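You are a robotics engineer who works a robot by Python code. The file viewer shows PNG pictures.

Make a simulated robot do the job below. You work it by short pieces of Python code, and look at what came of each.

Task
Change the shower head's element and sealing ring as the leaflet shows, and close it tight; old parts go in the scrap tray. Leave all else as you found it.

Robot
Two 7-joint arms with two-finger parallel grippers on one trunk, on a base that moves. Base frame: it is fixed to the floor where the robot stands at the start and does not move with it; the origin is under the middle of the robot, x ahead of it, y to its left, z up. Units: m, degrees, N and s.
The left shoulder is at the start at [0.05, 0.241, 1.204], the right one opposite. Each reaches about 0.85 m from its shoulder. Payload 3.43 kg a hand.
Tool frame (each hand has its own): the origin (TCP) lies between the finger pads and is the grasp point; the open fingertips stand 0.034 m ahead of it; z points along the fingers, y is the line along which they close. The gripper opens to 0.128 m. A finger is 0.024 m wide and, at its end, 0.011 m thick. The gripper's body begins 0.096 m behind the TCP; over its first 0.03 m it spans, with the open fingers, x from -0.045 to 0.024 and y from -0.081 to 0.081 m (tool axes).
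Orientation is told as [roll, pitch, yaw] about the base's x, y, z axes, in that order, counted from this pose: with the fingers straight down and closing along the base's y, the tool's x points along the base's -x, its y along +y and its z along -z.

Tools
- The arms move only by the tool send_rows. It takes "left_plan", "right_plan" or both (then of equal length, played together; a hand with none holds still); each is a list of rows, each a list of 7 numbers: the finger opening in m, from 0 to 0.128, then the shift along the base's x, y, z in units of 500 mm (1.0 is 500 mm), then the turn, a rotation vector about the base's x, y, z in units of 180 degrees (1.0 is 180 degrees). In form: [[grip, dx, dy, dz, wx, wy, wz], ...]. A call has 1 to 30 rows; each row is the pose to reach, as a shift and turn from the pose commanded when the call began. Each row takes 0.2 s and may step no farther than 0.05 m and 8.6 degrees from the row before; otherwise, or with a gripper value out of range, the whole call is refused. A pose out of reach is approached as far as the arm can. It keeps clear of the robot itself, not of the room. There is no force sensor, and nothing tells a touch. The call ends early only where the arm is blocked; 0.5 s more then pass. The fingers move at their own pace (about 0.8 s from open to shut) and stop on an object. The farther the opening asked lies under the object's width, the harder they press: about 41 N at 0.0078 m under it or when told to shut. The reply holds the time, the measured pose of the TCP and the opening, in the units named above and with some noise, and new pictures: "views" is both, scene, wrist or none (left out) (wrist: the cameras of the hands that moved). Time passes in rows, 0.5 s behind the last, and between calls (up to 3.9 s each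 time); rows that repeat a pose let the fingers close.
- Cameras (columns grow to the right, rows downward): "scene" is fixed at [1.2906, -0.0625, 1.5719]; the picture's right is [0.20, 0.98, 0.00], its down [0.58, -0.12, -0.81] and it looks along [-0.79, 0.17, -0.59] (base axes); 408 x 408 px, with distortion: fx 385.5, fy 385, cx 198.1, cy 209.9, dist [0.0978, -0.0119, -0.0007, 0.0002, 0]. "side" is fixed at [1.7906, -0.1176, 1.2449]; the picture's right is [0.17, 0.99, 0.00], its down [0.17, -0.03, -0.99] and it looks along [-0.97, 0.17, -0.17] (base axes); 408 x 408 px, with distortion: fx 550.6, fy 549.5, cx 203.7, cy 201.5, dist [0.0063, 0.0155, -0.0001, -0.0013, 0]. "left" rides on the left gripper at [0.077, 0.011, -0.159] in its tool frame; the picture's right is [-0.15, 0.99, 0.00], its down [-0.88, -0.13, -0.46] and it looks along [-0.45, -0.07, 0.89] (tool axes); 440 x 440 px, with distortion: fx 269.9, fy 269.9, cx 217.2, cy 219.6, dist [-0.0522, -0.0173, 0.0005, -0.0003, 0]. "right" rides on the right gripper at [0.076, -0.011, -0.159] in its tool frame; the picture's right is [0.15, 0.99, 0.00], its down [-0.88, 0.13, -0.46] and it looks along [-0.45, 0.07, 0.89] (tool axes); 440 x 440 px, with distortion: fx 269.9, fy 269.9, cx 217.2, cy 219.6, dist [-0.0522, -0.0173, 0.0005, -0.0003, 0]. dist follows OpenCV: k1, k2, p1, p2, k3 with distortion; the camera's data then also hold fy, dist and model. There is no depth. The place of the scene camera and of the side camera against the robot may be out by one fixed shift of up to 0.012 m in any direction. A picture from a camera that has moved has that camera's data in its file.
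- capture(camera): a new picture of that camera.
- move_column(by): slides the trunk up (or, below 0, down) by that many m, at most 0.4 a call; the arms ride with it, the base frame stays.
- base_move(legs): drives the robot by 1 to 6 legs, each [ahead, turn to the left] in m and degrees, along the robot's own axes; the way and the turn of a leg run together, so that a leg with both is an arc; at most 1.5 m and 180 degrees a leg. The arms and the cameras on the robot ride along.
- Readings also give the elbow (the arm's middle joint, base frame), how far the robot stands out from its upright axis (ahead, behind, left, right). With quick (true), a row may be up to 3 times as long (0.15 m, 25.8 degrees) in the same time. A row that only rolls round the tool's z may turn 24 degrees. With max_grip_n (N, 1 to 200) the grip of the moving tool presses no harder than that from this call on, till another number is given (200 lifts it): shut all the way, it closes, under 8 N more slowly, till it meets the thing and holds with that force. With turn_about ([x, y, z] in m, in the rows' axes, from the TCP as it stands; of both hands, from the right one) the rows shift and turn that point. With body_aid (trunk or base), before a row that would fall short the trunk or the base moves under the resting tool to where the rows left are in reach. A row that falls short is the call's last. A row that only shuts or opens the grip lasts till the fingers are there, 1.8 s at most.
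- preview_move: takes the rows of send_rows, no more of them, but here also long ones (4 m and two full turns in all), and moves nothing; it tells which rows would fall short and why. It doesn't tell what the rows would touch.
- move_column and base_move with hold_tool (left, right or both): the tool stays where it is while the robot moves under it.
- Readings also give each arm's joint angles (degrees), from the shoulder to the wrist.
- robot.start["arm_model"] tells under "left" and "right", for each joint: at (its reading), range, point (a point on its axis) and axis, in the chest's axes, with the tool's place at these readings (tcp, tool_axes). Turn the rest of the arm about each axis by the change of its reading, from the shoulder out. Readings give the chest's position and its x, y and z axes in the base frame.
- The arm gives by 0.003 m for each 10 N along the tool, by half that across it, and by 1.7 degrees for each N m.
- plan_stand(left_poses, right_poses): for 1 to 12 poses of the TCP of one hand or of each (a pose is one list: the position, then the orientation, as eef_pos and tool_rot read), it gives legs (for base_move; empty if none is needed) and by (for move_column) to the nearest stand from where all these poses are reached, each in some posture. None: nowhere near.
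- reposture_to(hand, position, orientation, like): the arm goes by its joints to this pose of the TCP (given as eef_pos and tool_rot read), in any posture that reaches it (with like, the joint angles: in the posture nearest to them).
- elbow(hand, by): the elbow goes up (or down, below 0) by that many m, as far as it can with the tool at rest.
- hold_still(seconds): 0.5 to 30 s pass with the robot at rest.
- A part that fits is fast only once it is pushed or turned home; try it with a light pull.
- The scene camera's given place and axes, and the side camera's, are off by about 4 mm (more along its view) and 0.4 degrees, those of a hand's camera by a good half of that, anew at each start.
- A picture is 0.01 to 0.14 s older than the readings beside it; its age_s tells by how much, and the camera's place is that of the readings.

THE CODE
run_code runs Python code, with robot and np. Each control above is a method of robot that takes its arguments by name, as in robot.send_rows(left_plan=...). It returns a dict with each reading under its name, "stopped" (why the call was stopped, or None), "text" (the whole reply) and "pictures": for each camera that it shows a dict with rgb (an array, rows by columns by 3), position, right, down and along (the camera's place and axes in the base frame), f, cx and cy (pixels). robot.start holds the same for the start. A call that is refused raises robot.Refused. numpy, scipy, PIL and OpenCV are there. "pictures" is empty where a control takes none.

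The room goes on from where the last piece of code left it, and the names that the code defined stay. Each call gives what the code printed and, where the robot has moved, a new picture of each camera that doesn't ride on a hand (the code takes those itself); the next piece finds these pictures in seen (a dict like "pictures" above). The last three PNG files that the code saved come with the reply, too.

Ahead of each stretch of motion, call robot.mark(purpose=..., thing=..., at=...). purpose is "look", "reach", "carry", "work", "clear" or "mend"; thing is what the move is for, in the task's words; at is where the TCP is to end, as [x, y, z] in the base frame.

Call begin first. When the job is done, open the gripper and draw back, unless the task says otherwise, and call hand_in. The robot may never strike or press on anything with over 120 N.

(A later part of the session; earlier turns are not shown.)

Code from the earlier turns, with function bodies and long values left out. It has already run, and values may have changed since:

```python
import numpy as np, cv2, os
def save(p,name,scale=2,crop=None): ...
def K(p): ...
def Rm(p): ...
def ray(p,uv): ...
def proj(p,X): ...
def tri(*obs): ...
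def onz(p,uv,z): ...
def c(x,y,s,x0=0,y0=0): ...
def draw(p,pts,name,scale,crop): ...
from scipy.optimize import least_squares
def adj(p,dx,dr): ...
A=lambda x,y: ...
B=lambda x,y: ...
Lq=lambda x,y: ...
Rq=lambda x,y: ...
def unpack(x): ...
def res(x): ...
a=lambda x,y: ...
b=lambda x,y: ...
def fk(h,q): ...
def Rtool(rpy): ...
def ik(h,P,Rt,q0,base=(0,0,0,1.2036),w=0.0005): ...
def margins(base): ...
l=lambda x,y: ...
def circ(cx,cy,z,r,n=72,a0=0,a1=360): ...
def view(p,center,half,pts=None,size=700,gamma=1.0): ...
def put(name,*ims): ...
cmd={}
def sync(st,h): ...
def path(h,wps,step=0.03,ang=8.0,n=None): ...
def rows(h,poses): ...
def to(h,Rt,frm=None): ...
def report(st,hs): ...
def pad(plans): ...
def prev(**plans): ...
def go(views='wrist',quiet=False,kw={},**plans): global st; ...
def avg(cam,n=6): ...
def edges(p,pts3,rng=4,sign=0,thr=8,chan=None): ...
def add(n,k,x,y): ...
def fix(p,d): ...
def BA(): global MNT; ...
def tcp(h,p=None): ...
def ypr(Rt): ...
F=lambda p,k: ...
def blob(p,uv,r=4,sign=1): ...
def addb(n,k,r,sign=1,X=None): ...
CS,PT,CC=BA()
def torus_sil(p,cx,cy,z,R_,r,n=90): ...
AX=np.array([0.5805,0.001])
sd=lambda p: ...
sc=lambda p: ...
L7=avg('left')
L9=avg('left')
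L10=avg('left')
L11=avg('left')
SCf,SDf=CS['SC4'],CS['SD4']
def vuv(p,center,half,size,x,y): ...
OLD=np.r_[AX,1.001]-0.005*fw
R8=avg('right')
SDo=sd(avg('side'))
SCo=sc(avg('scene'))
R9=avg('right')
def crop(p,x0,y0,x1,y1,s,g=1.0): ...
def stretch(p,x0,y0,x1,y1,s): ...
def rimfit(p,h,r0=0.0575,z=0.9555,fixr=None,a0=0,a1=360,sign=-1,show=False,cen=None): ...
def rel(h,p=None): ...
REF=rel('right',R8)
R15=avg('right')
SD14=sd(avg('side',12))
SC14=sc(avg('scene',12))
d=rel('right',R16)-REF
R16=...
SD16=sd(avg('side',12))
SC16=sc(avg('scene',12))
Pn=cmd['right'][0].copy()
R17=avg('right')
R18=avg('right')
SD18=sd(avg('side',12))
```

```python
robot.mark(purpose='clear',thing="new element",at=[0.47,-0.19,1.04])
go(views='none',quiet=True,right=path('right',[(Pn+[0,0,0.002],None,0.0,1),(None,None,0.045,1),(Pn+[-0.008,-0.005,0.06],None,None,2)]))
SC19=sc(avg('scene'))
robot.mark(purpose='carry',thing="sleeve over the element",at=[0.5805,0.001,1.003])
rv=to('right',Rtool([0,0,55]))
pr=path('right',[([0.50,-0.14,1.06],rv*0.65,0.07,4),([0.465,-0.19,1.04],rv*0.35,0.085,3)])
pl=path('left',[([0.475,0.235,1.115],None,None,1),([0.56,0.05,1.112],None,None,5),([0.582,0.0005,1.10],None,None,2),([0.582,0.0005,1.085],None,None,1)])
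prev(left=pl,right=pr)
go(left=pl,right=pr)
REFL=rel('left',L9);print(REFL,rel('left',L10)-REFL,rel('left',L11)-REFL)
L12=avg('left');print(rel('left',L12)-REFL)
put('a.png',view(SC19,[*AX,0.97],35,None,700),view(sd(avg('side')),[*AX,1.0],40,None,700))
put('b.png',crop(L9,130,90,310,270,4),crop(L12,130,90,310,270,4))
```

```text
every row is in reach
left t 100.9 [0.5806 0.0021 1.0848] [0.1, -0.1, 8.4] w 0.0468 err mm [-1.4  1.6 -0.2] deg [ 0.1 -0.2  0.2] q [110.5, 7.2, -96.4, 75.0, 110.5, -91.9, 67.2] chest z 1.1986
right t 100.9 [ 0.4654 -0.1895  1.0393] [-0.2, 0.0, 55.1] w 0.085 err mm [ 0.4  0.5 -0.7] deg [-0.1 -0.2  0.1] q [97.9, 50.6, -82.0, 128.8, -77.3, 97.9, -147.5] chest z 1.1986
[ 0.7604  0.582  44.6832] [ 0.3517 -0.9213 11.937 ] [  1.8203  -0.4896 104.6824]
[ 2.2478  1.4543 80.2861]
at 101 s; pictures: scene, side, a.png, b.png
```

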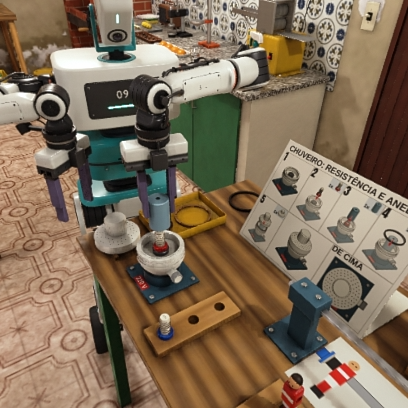

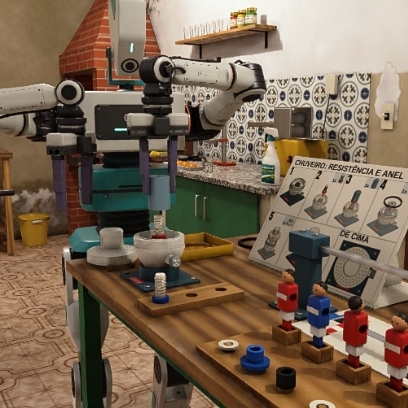

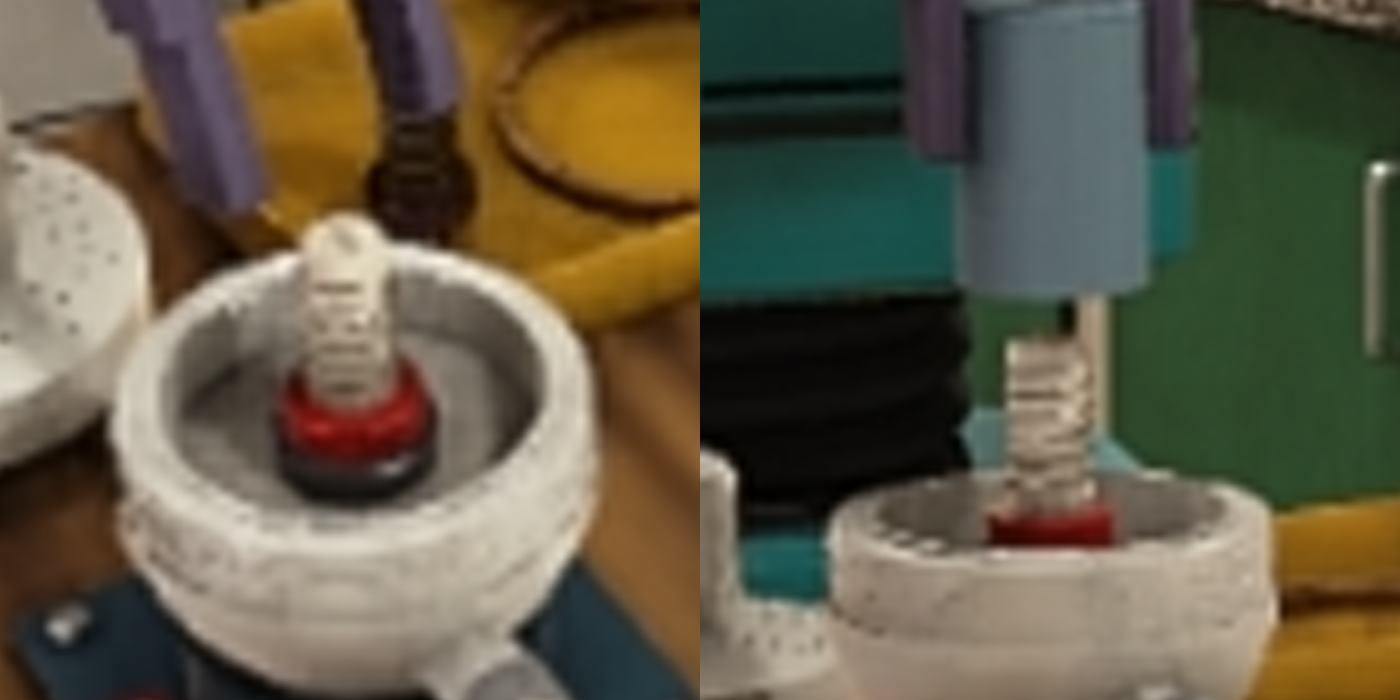

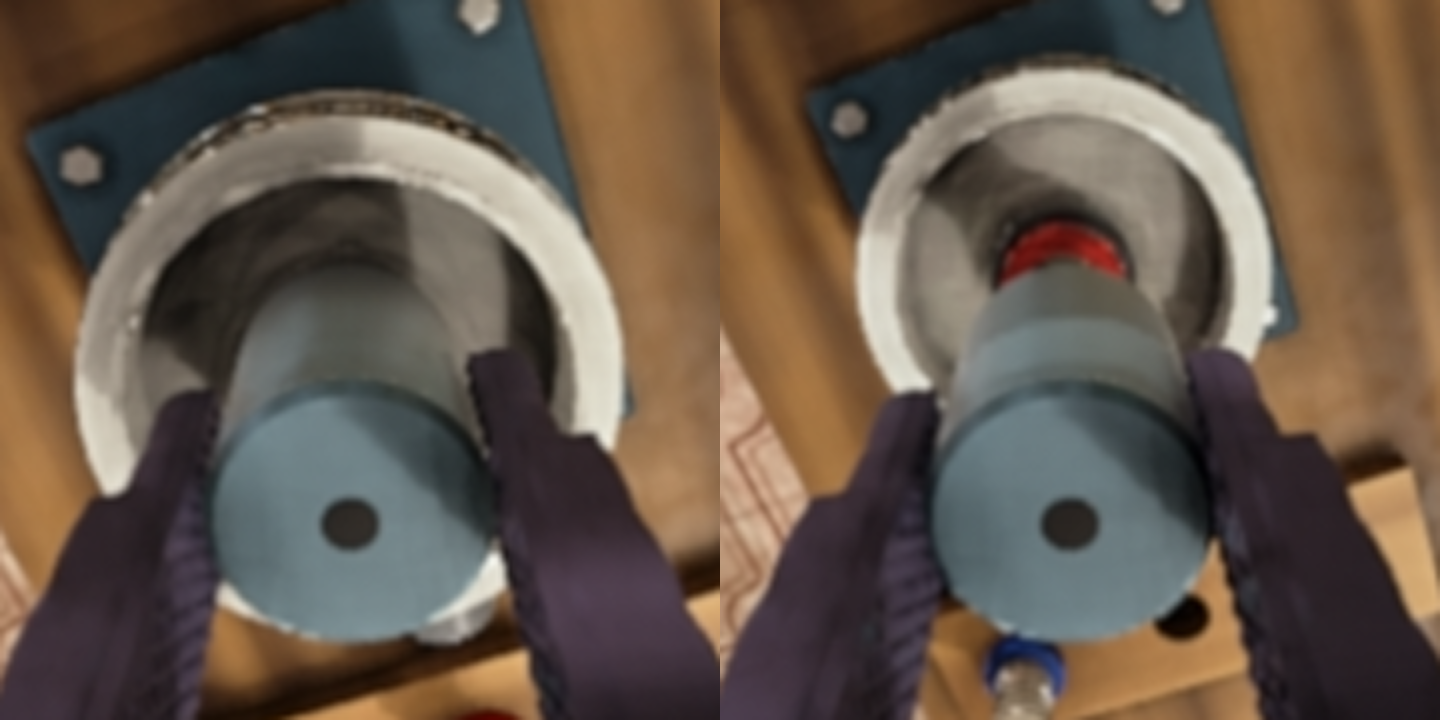

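```python
go(left=path('left',[([0.5815,0.0005,1.023],None,None,4)]))
L13=avg('left');d=rel('left',L13)-REFL;print(d,tcp('left',L13)[0])
put('b.png',crop(L10,130,90,310,270,4),crop(L13,130,90,310,270,4))
put('a.png',view(sc(avg('scene')),[*AX,0.97],30,None,700),view(sd(avg('side')),[*AX,0.98],30,None,700))
```

```text
left t 102.0 [0.5789 0.0008 1.0234] [0.1, 0.0, 8.3] w 0.0468 err mm [-2.6  0.3  0.4] deg [ 0.1 -0.1  0.1] q [105.4, 8.0, -100.1, 79.2, 106.4, -85.5, 69.3] chest z 1.1986
[ 0.4712  0.9625 19.4615] [0.5807 0.0021 1.0237]
at 102 s; pictures: scene, side, b.png, a.png
```

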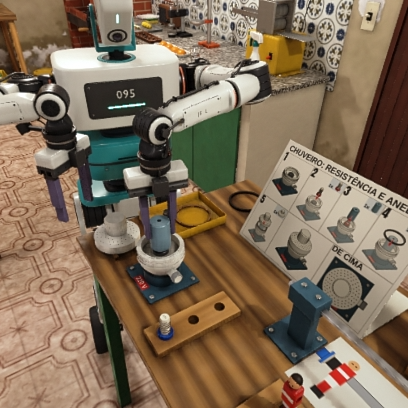

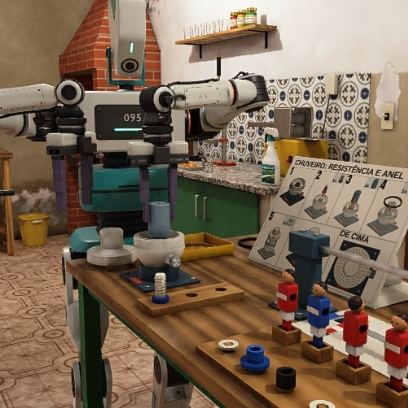

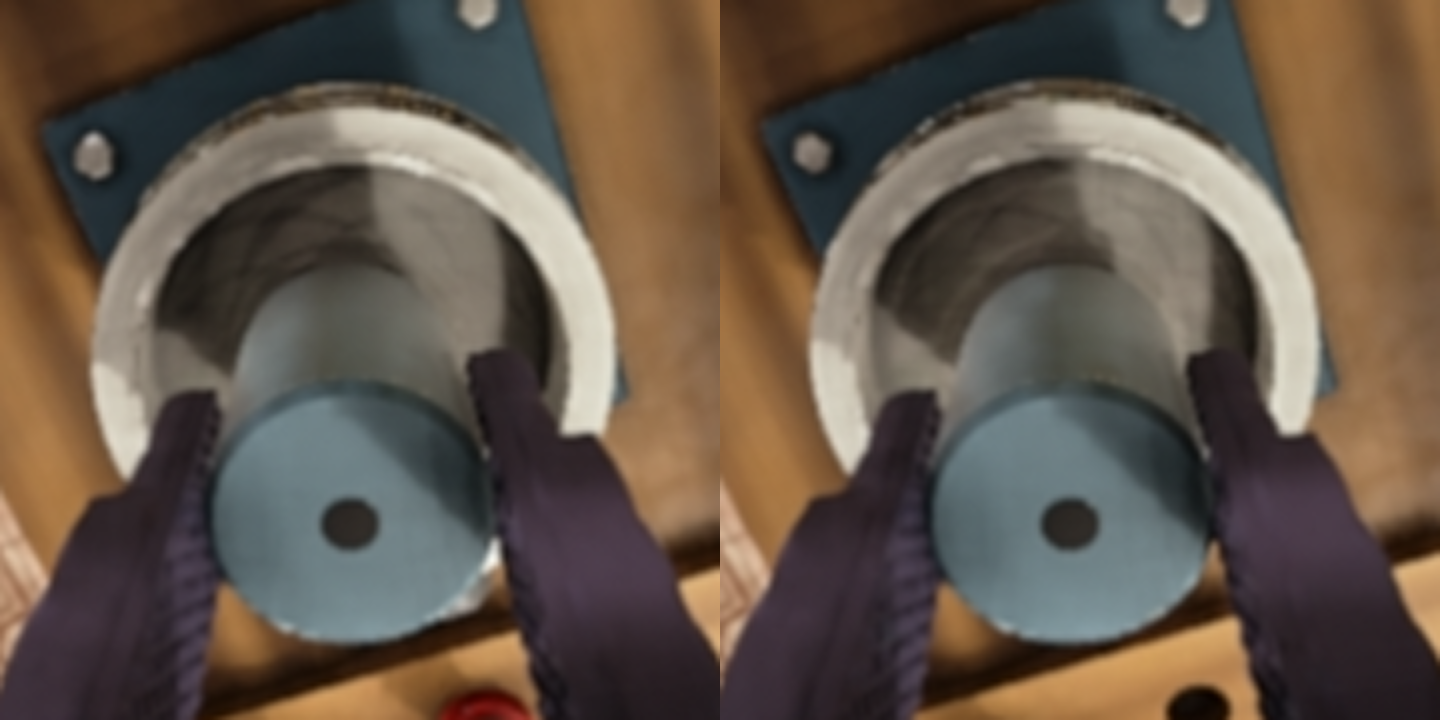

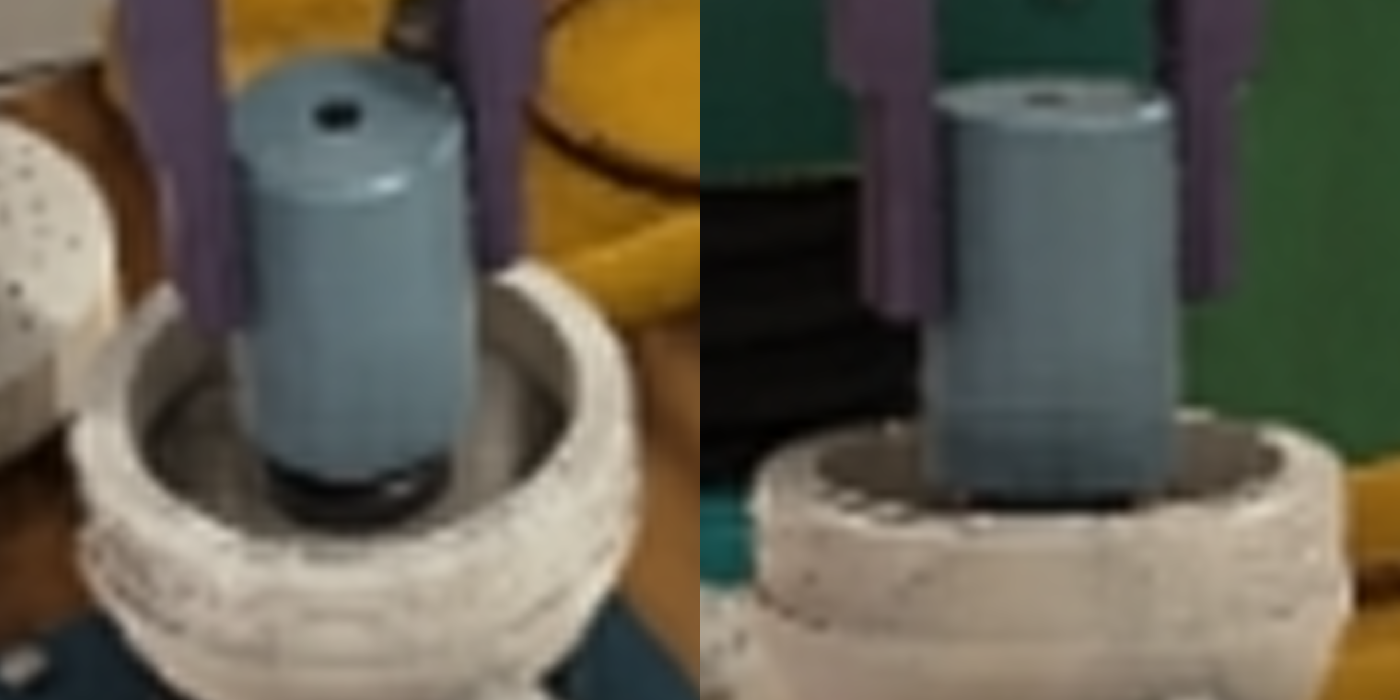

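```python
robot.mark(purpose='work',thing="sleeve over the element",at=[0.5805,0.001,1.003])
go(left=path('left',[([0.5814,-0.0003,1.020],None,None,1),([0.5814,-0.0003,1.009],None,None,3)]))
d=rel('left')-REFL;print(d)
if d[2]<9:
    go(left=path('left',[([0.5814,-0.0003,0.9965],None,None,4)]))
L14=avg('left');d=rel('left',L14)-REFL;print(d,tcp('left',L14)[0])
put('b.png',crop(L9,130,90,310,270,4),crop(L14,130,90,310,270,4))
put('a.png',view(SDf,[*AX,0.98],30,None,700),view(sd(avg('side')),[*AX,0.98],30,None,700))
```

```text
left t 103.2 [ 0.5797 -0.0004  1.0099] [0.2, 0.0, 8.3] w 0.0468 err mm [-1.7 -0.1  0.9] deg [ 0.2 -0.1  0.1] q [104.0, 7.6, -100.7, 79.3, 105.3, -84.4, 69.7] chest z 1.1986
[ 0.2869 -1.2206  6.155 ]
left t 104.1 [0.5783 0.0001 1.003 ] [0.1, 0.0, 8.4] w 0.0468 err mm [-3.1  0.4  6.5] deg [ 0.1 -0.1  0.2] q [103.3, 7.8, -100.9, 79.5, 104.7, -83.8, 69.7] chest z 1.1984
[ 0.0598 -0.2304 -0.0316] [0.5795 0.     1.0036]
at 104 s; pictures: scene, side, b.png, a.png
```

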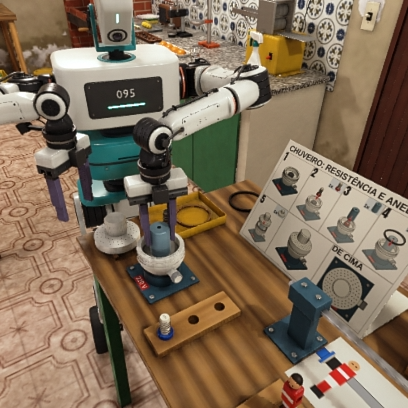

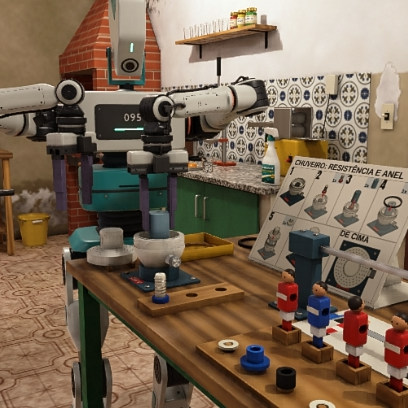

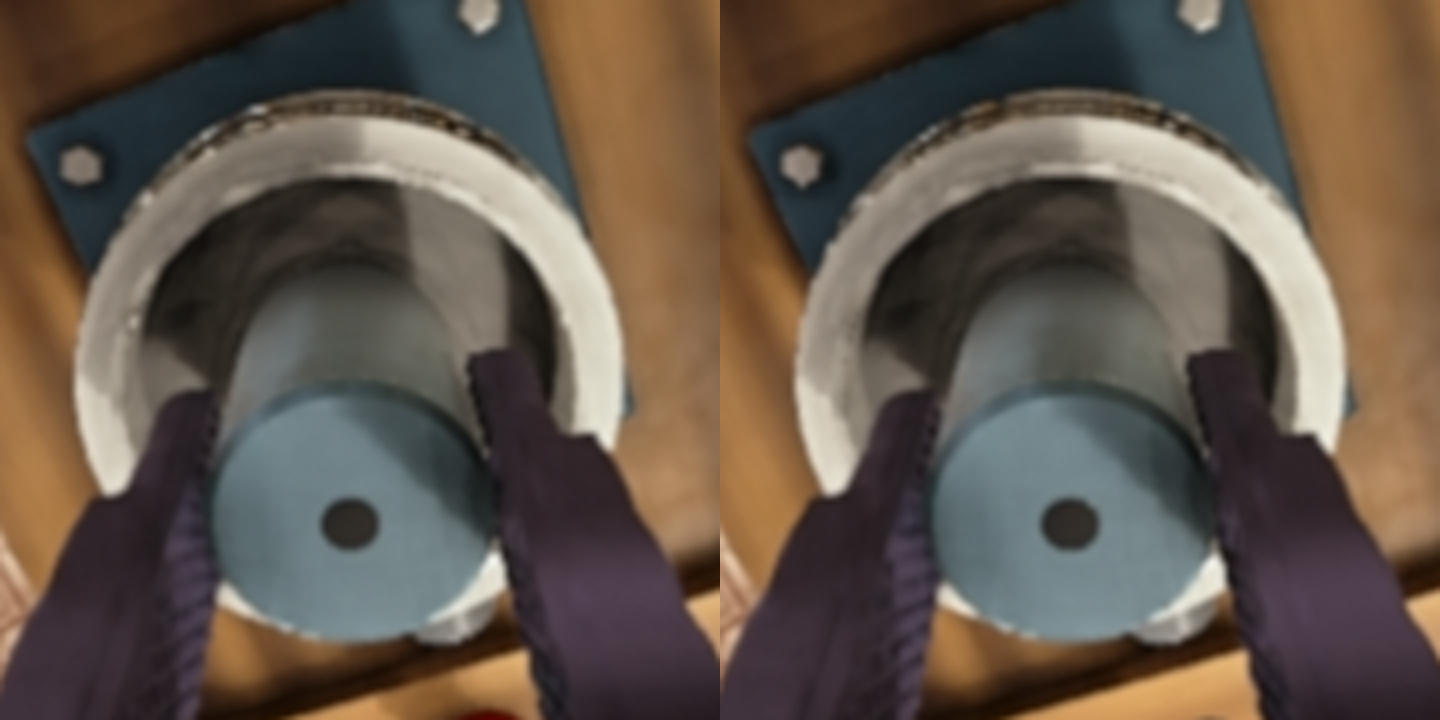

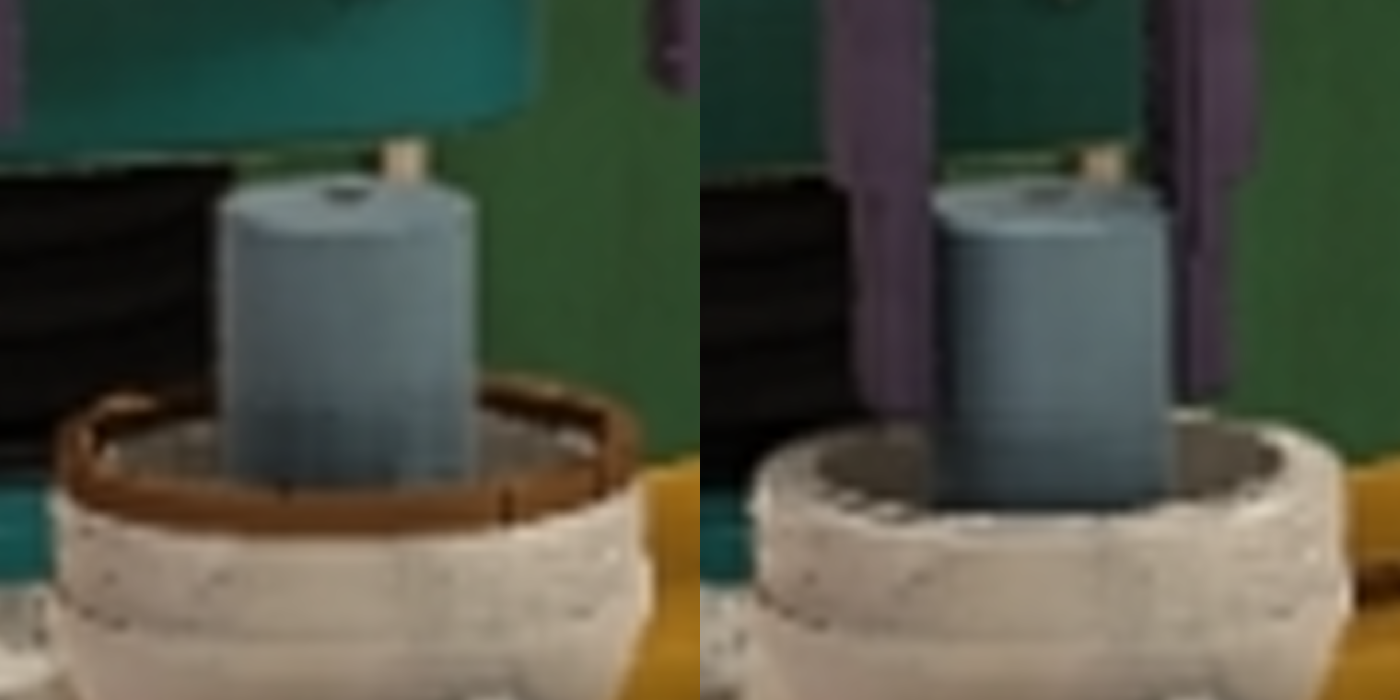

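```python
go(left=path('left',[([0.5814,0.0,1.004],None,None,2)]))
print(rel('left')-REFL)
def torusfit(ps,x0,fix_r=None):
    obs=[]
    for q in ps:
        sil=torus_sil(q,*x0,n=60);a_,b_=sil[0::2],sil[1::2]
        if np.hypot(*(a_[:,:2]-x0[:2]).T).mean()<np.hypot(*(b_[:,:2]-x0[:2]).T).mean():a_,b_=b_,a_
        for s_,sg,out in((a_,1,1),(b_,-1,0)):
            e=edges(q,s_,rng=3,sign=sg,thr=12)
            if len(e):
                e=e[(e.min(1)>3)&(e.max(1)<436)]
                obs+=[ray(q,u) for u in e]
    O=np.array([o for o,d in obs]);D=np.array([d for o,d in obs])
    def f(x):
        Cc=circ(*x[:4],720);v=Cc[None]-O[:,None];dd=np.linalg.norm(np.cross(v,D[:,None]),axis=2).min(1);return (dd-x[4])*1000
    s=least_squares(f,x0,loss='cauchy',f_scale=.4,diff_step=None,x_scale=0.001);return s.x,np.median(np.abs(s.fun)),len(O)
x0=np.array([0.303,0.309,0.854,0.0535,0.004])
for it in range(2):
    x0,md,n=torusfit([CS['L0'],CS['L1'],F(L7,'l')],x0);print(x0,md,n)
RING=x0
put('a.png',*[view(q,RING[:3],h,torus_sil(q,*RING),600) for q,h in((CS['L0'],45),(CS['L1'],45),(F(L7,'l'),90))])
for yaw in(8,-15,30,50):
    q,e,el=ik('left',(*RING[:2],0.885),Rtool([0,0,yaw]),np.array([94,60,-112,140,76,-75,66.]),(0.1086,-0.0585,8.23,1.199));print(yaw,q.round(0),e.round(2),el.round(2))
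```

```text
left t 104.7 [0.5783 0.0003 1.0031] [0.1, 0.0, 8.3] w 0.0468 err mm [-3.1  0.3 -0.9] deg [ 0.1 -0.1  0.1] q [103.3, 7.9, -100.8, 79.6, 104.7, -83.9, 69.8] chest z 1.1987
[ 0.0112 -0.0255  0.0993]
[0.3008 0.3112 0.8554 0.0535 0.0041] 0.4087312676591629 119
[0.3002 0.3093 0.8637 0.0524 0.0041] 0.6835384654114655 165
8 [  84.   94. -105.  142.   74.  -77.   50.] 0.54 [0.08 0.49 1.19]
-15 [  84.   94. -105.  142.   74.  -77.   27.] 0.54 [0.08 0.49 1.19]
30 [  84.   94. -106.  142.   74.  -77.   72.] 0.54 [0.08 0.49 1.19]
50 [  84.   94. -106.  142.   74.  -77.   92.] 0.54 [0.08 0.49 1.19]
at 105 s; pictures: scene, side, a.png
```

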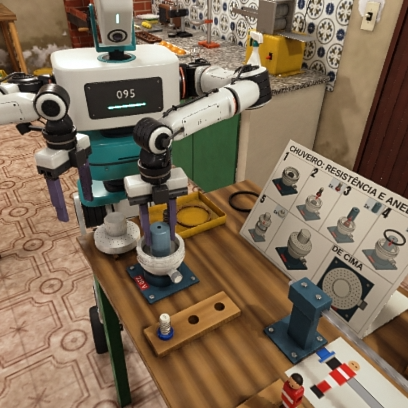

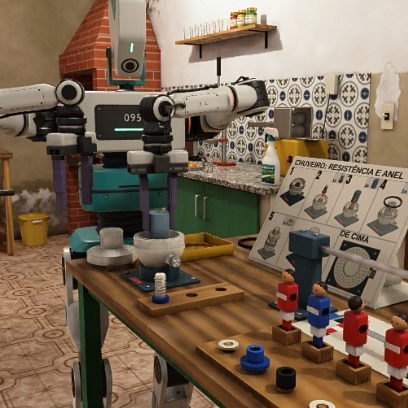

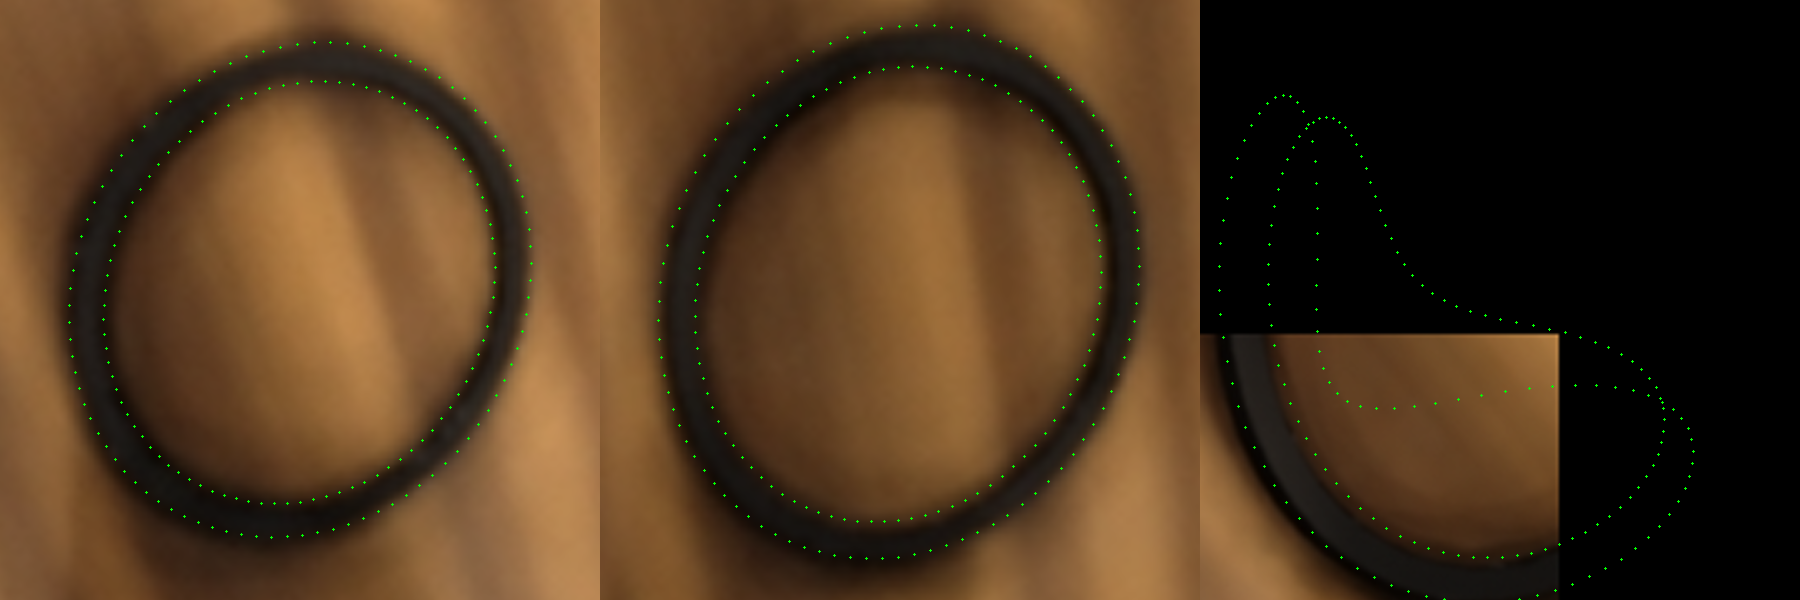

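```python
th=np.radians(20.7);U=np.array([np.cos(th),np.sin(th),0]);V=np.array([-np.sin(th),np.cos(th),0])
uv3=lambda u,v,z:u*U+v*V+[0,0,z]
robot.mark(purpose='clear',thing="sleeve over the element",at=[0.578,0.005,1.06])
go(views='none',quiet=True,left=path('left',[([0.5814,0.0,1.0025],None,None,1),(None,None,0.075,1),([0.580,0.002,1.06],None,None,2)]))
pl=path('left',[(uv3(0.515,-0.13,1.065),[0,0,3],0.095,2),(uv3(0.445,0.04,1.03),[0,0,7],0.128,5),(uv3(0.422,0.13,0.985),[0,0,2],None,3),(uv3(0.402,0.172,0.94),None,None,2),(uv3(0.394,0.183,0.91),None,None,1)])
prev(left=pl+[(uv3(0.3925,0.1845,0.884),pl[-1][1],0.128)])
```

```text
left hand would fall short: row 13 (row 13: joint 4 at its end (1 is at the shoulder); short by 0.022 m and 0.0 degrees; another posture of the arm reaches the last pose; with body_aid the robot looks for a place from which the rows are in reach)
at 106 s; pictures: scene, side
```

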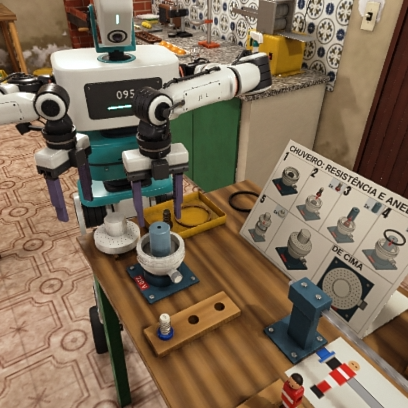

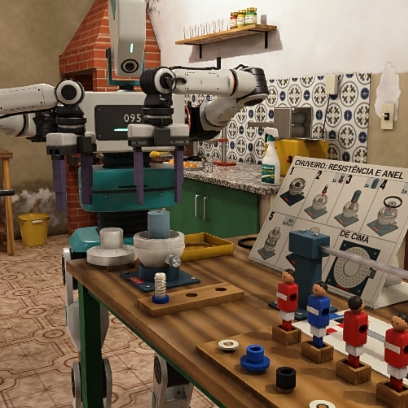

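```python
RL=Rtool([0,7,22]);rv=to('left',RL);tip=0.032*RL[:,2]*[1,1,0];print(tip)
RC=np.array([0.301,0.311,0])
GR=RC-tip+[0.0018,0,0.885]
robot.mark(purpose='reach',thing="new sealing ring",at=list(GR))
pl=path('left',[(uv3(0.515,-0.13,1.065),rv*.2,0.095,2),(uv3(0.445,0.04,1.03),rv*.5,0.128,5),(uv3(0.42,0.13,0.985),rv*.3,None,3),(uv3(0.404,0.175,0.94),None,None,2),(GR+[0.001,0,0.022],None,None,1)])
prev(left=pl+[(GR,pl[-1][1],0.128)])
```

```text
[-0.0036 -0.0015 -0.    ]
every row is in reach
at 106 s; pictures: scene, side
```

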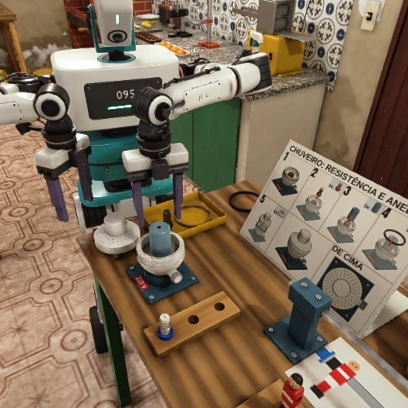

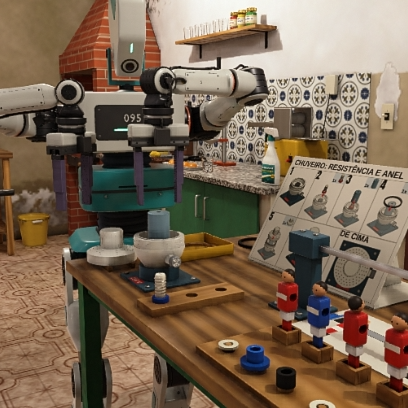

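```python
go(left=pl)
L15=F(avg('left'),'l');print(tcp('left')[0])
def torusfit(ps,x0,free):
    x0=np.array(x0,float);obs=[]
    for q in ps:
        sil=torus_sil(q,*x0,n=90);a_,b_=sil[0::2],sil[1::2]
        if np.hypot(*(a_[:,:2]-x0[:2]).T).mean()<np.hypot(*(b_[:,:2]-x0[:2]).T).mean():a_,b_=b_,a_
        for s_,sg in((a_,1),(b_,-1)):
            e=edges(q,s_,rng=4,sign=sg,thr=6)
            obs+=[ray(q,u) for u in e]
    O=np.array([o for o,d in obs]);D=np.array([d for o,d in obs])
    def full(y): x=x0.copy();x[free]=y;return x
    def f(y):
        x=full(y);Cc=circ(*x[:4],1440);v=Cc[None]-O[:,None];dd=np.linalg.norm(np.cross(v,D[:,None]),axis=2).min(1);return (dd-x[4])*1000
    s=least_squares(f,x0[free],loss='cauchy',f_scale=.4,x_scale=0.001);return full(s.x),np.median(np.abs(s.fun)),len(O)
x=np.array([0.301,0.311,0.855,0.0535,0.0042])
for it in range(2): x,md,n=torusfit([L15],x,[0,1,3,4]);print(x,md,n)
put('a.png',view(L15,x[:3],110,torus_sil(L15,*x),800),view(sd(avg('side')),[0.3,0.31,0.95],70,None,800))
```

```text
left t 109.4 [0.3066 0.3122 0.907 ] [-0.1, 7.2, 22.0] w 0.1279 err mm [-0.8 -0.3  0. ] deg [-0.2  0.1  0. ] q [98.8, 91.2, -112.9, 138.0, 85.7, -84.2, 60.7] chest z 1.1988
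[0.3077 0.313  0.9072]
[0.3014 0.3131 0.855  0.0537 0.004 ] 0.26543218238267874 141
[0.3014 0.3131 0.855  0.0537 0.004 ] 0.25515721218034926 140
at 109 s; pictures: scene, side, a.png
```

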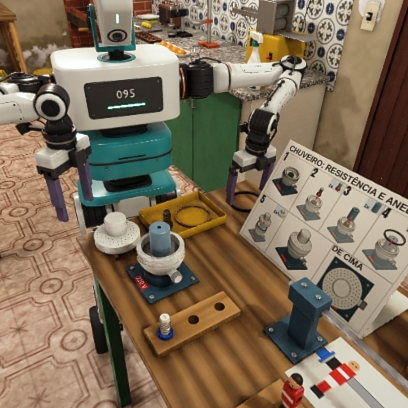

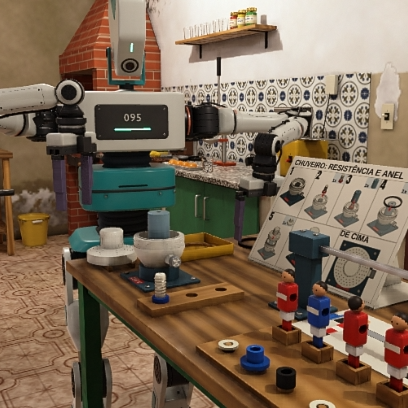

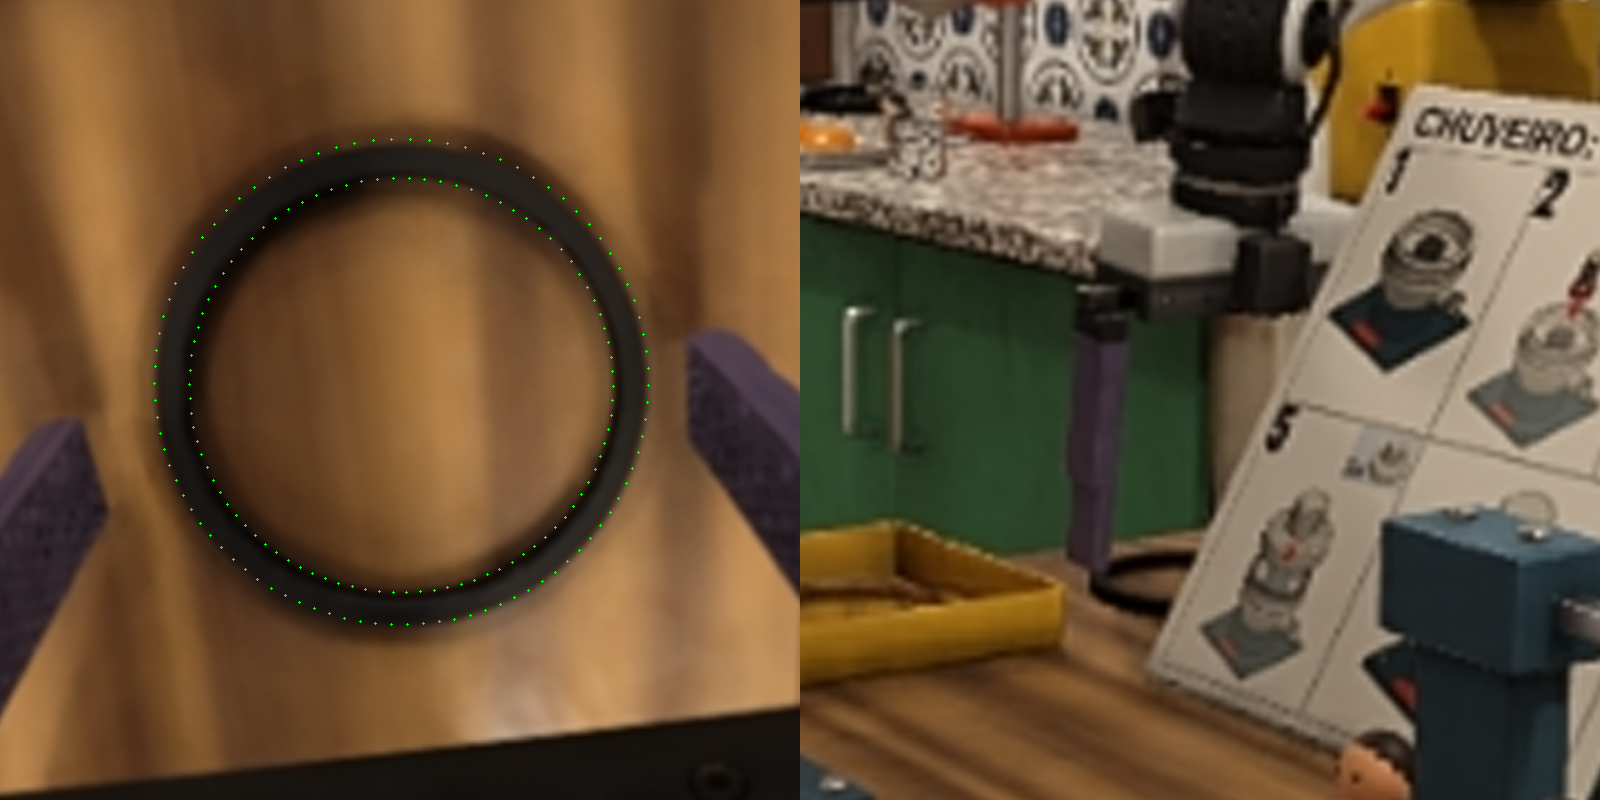

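```python
P=cmd['left'][0]+[-0.0027,0.0014,0];P[2]=0.886
go(views='none',left=path('left',[(P,None,None,3)]))
L16=avg('left');SDx=sd(avg('side'));print(tcp('left',L16)[0])
x,md,n=torusfit([F(L16,'l')],x,[0,1,3,4]);print(x,md,n)
go(kw=dict(max_grip_n=15),views='none',left=path('left',[(None,None,0.10,1)]))
L17=avg('left');print(tcp('left',L17)[0])
put('a.png',crop(L16,110,90,330,290,3,.7),crop(L17,110,90,330,290,3,.7))
put('b.png',view(SDx,[0.32,0.26,0.86],20,None,700),view(sd(avg('side')),[0.32,0.26,0.86],20,None,700))
```

```text
left t 110.4 [0.3027 0.3137 0.8861] [-0.1, 7.0, 22.1] w 0.1279 err mm [-2.  -0.2  0.1] deg [-0.1 -0.   0.1] q [95.8, 90.9, -114.9, 137.3, 82.1, -80.6, 60.6] chest z 1.1988
[0.3037 0.3138 0.8881]
[0.3009 0.3124 0.855  0.0542 0.0042] 0.2492498760226303 143
left t 112.2 [0.3028 0.3137 0.886 ] [-0.1, 7.0, 22.1] w 0.113 err mm [-1.9 -0.2  0. ] deg [-0.1 -0.   0.1] q [95.8, 90.9, -114.9, 137.3, 82.0, -80.6, 60.6] chest z 1.1988
[0.3038 0.3138 0.888 ]
at 112 s; pictures: scene, side, a.png, b.png
```

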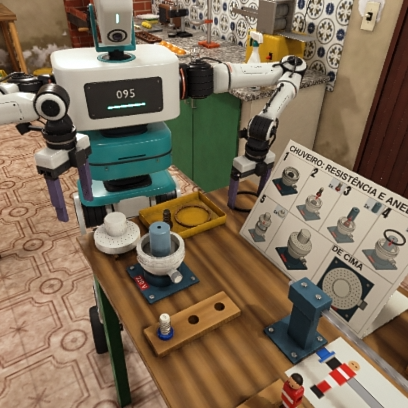

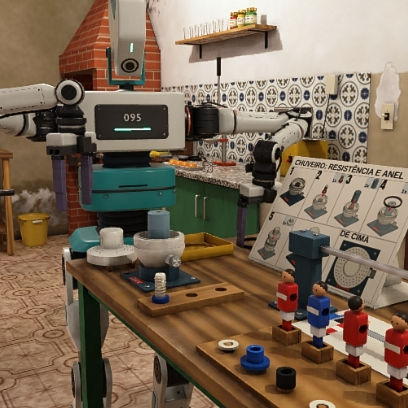

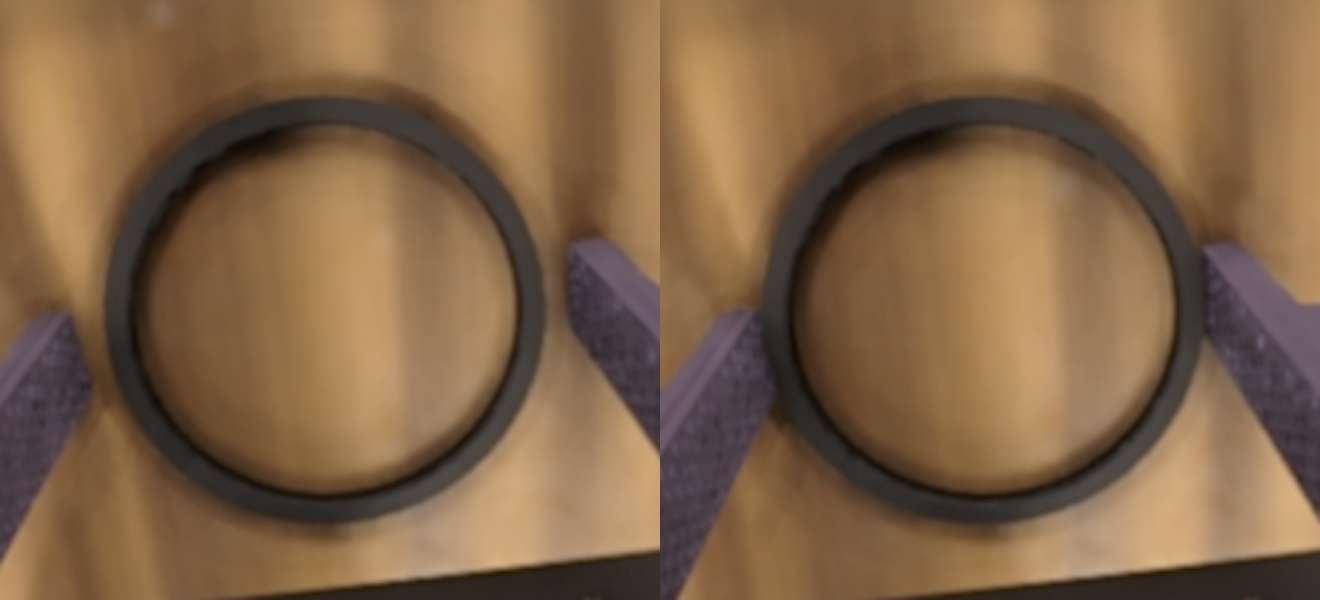

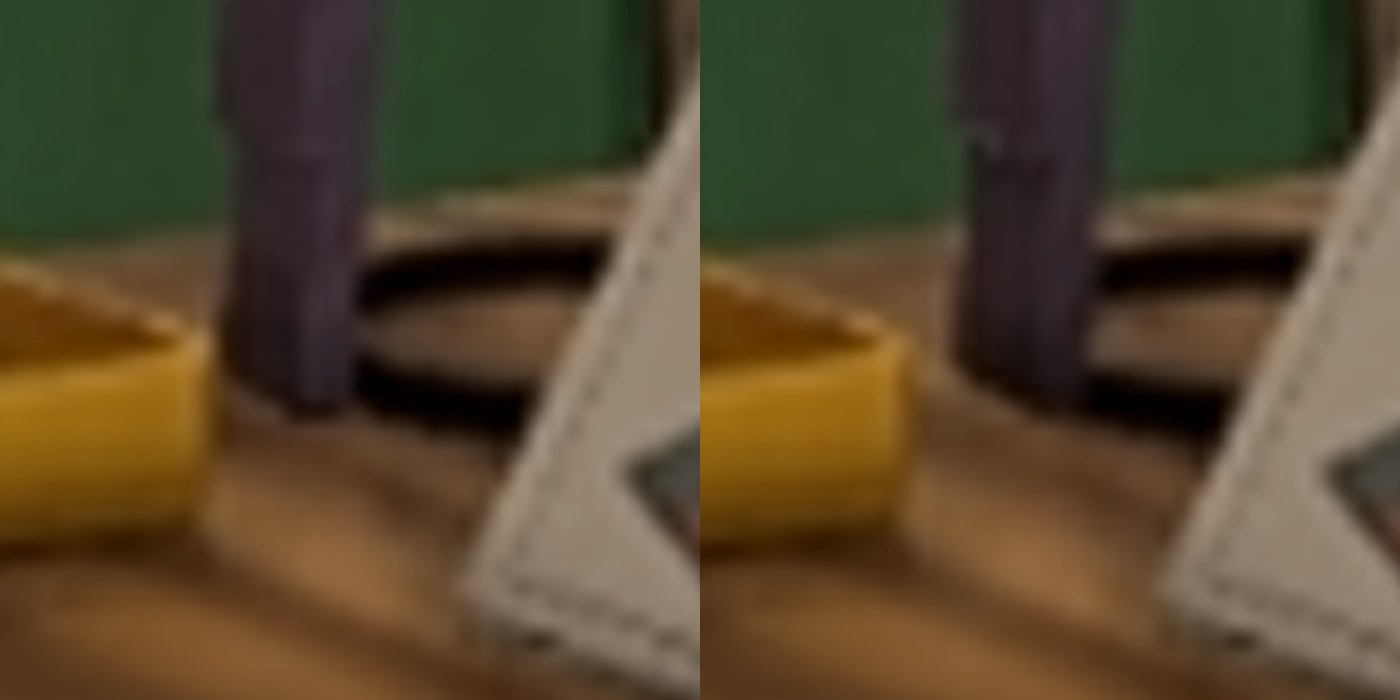

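```python
robot.mark(purpose='carry',thing="new sealing ring",at=[0.5835,0.0024,0.991])
T=np.array([0.5847,0.0022,0])
pl=path('left',[(cmd['left'][0]+[0.002,0,0.022],None,None,1),(uv3(0.404,0.175,0.94),None,None,1),(uv3(0.42,0.13,0.99),None,None,2),(uv3(0.445,0.04,1.04),None,None,3),(uv3(0.515,-0.13,1.07),None,None,5),(T+[0,0,1.068],None,None,3),(T+[0,0,1.0],None,None,4)])
prev(left=pl)
go(left=pl)
L18=avg('left');print(tcp('left',L18)[0])
put('a.png',crop(L17,110,90,330,290,3,.7),crop(L18,110,90,330,290,3,.7))
put('b.png',view(sd(avg('side')),[*AX,0.97],36,None,700),view(sc(avg('scene')),[*AX,0.97],36,None,700))
```

```text
every row is in reach
left t 116.5 [0.5835 0.0025 0.9995] [-0.1, 7.0, 22.1] w 0.113 err mm [-1.2  0.3 -0.5] deg [-0.1 -0.   0.1] q [101.5, 6.9, -101.1, 72.1, 110.9, -86.0, 76.7] chest z 1.1994
[0.5834 0.0036 0.9998]
at 116 s; pictures: scene, side, a.png, b.png
```

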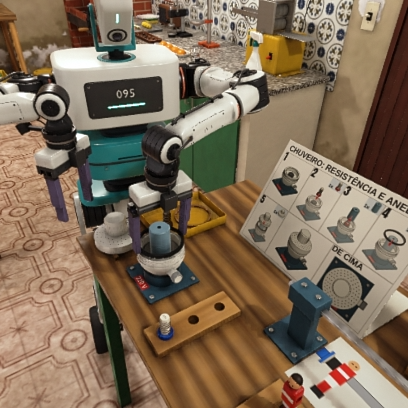

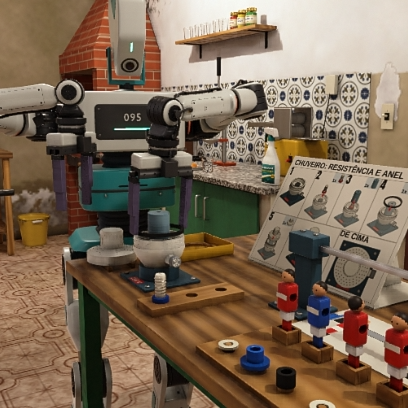

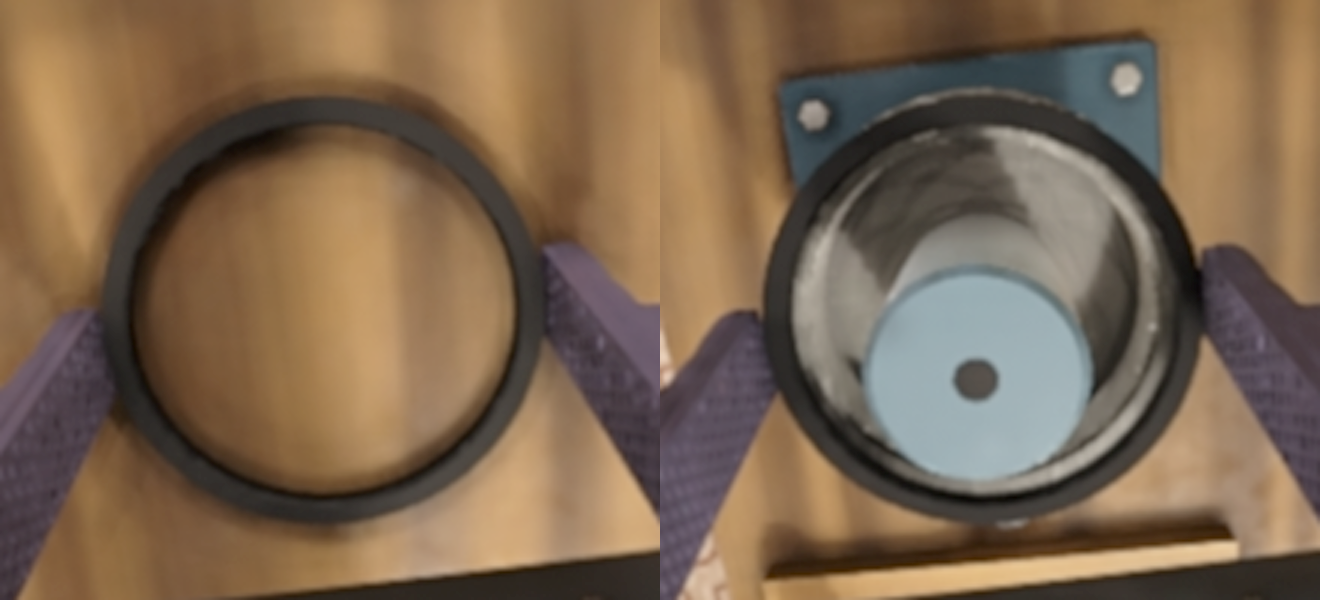

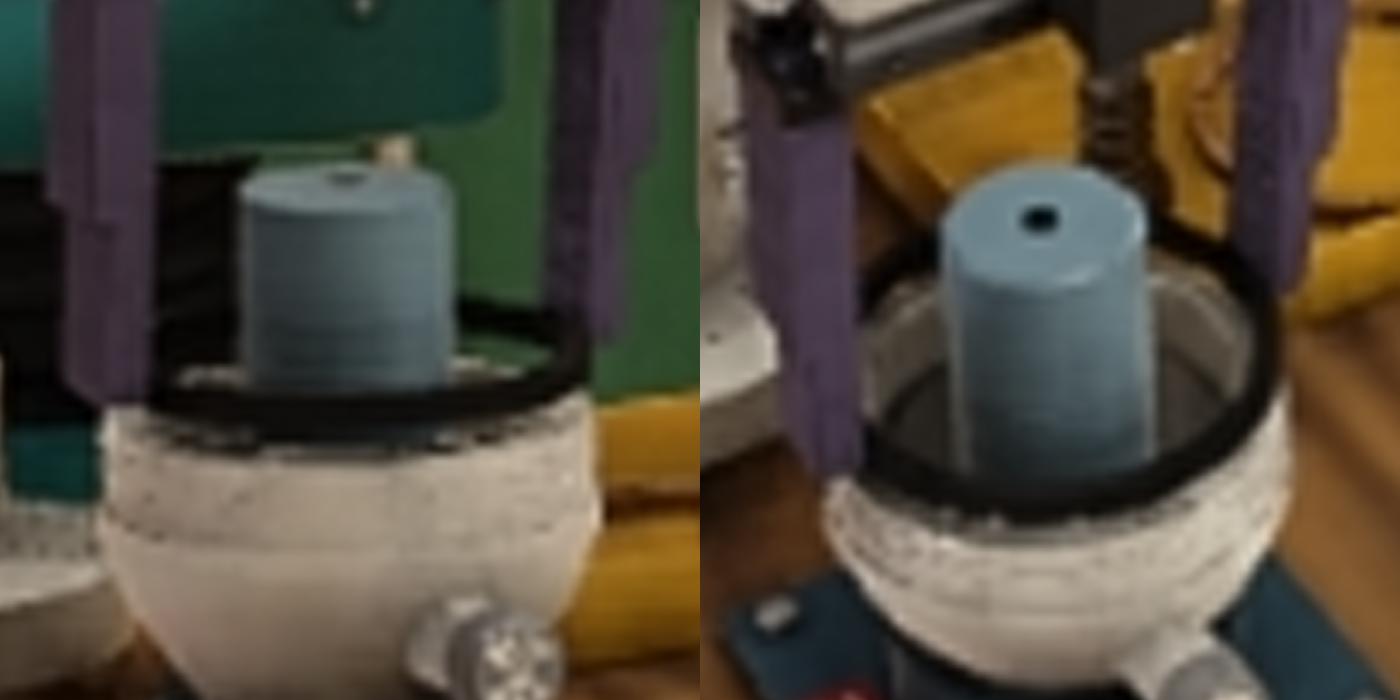

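```python
def locate(p):
    q=F(p,'l');us=[blob(q,proj(q,PT['sl'])[0],12,-1),blob(q,proj(q,PT['s1'])[0],9,1),blob(q,proj(q,PT['s4'])[0],9,1)];Xs=np.array([PT['sl'],PT['s1'],PT['s4']])
    def f(d):
        w=adj(q,d[:3],d[3:]);return np.r_[((proj(w,Xs)-us)/np.array([.2,.5,.5])[:,None]).ravel(),d[:3]/0.002,d[3:]/np.radians(.1)]
    s=least_squares(f,np.zeros(6),x_scale=0.001);return adj(q,s.x[:3],s.x[3:]),s.x
def ringfit(q,z,chan=None):
    x0=np.array([*AX,z,0.0537,0.004]);sil=torus_sil(q,*x0,n=120);a_,b_=sil[0::2],sil[1::2]
    if np.hypot(*(a_[:,:2]-x0[:2]).T).mean()<np.hypot(*(b_[:,:2]-x0[:2]).T).mean():a_,b_=b_,a_
    return torusfit([q],x0,[0,1,3,4])
q18,d=locate(L18);print(d)
x17,md,n=torusfit([F(L17,'l')],np.array([0.301,0.3124,0.8545,0.0537,0.004]),[0,1,3,4]);print(x17,md,n)
# the ring has not shifted in the hand: carry its place over by the camera's pose
q17=F(L17,'l');rc=Rm(q17)@(x17[:3]-q17['position']);now=q18['position']+Rm(q18).T@rc;print('ring now',now,(now[:2]-PT['sl'][:2])*1000)
print(ringfit(q18,now[2]))
m=np.vstack([torus_sil(q18,*now,x17[3],x17[4]),circ(*PT['sl'][:2],0.957,0.0465)])
put('a.png',view(q18,[*AX,0.96],90,m,1000))
```

```text
[ 0.     -0.0005  0.0002  0.0004  0.0005 -0.0003]
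[0.301  0.312  0.8545 0.0545 0.0043] 0.16767156564123034 131
ring now [0.5805 0.0013 0.9664] [-0.0562  0.5296]
(array([0.5813, 0.0014, 0.9664, 0.0539, 0.0042]), np.float64(0.2342070360929682), 165)
at 116 s; pictures: a.png
```

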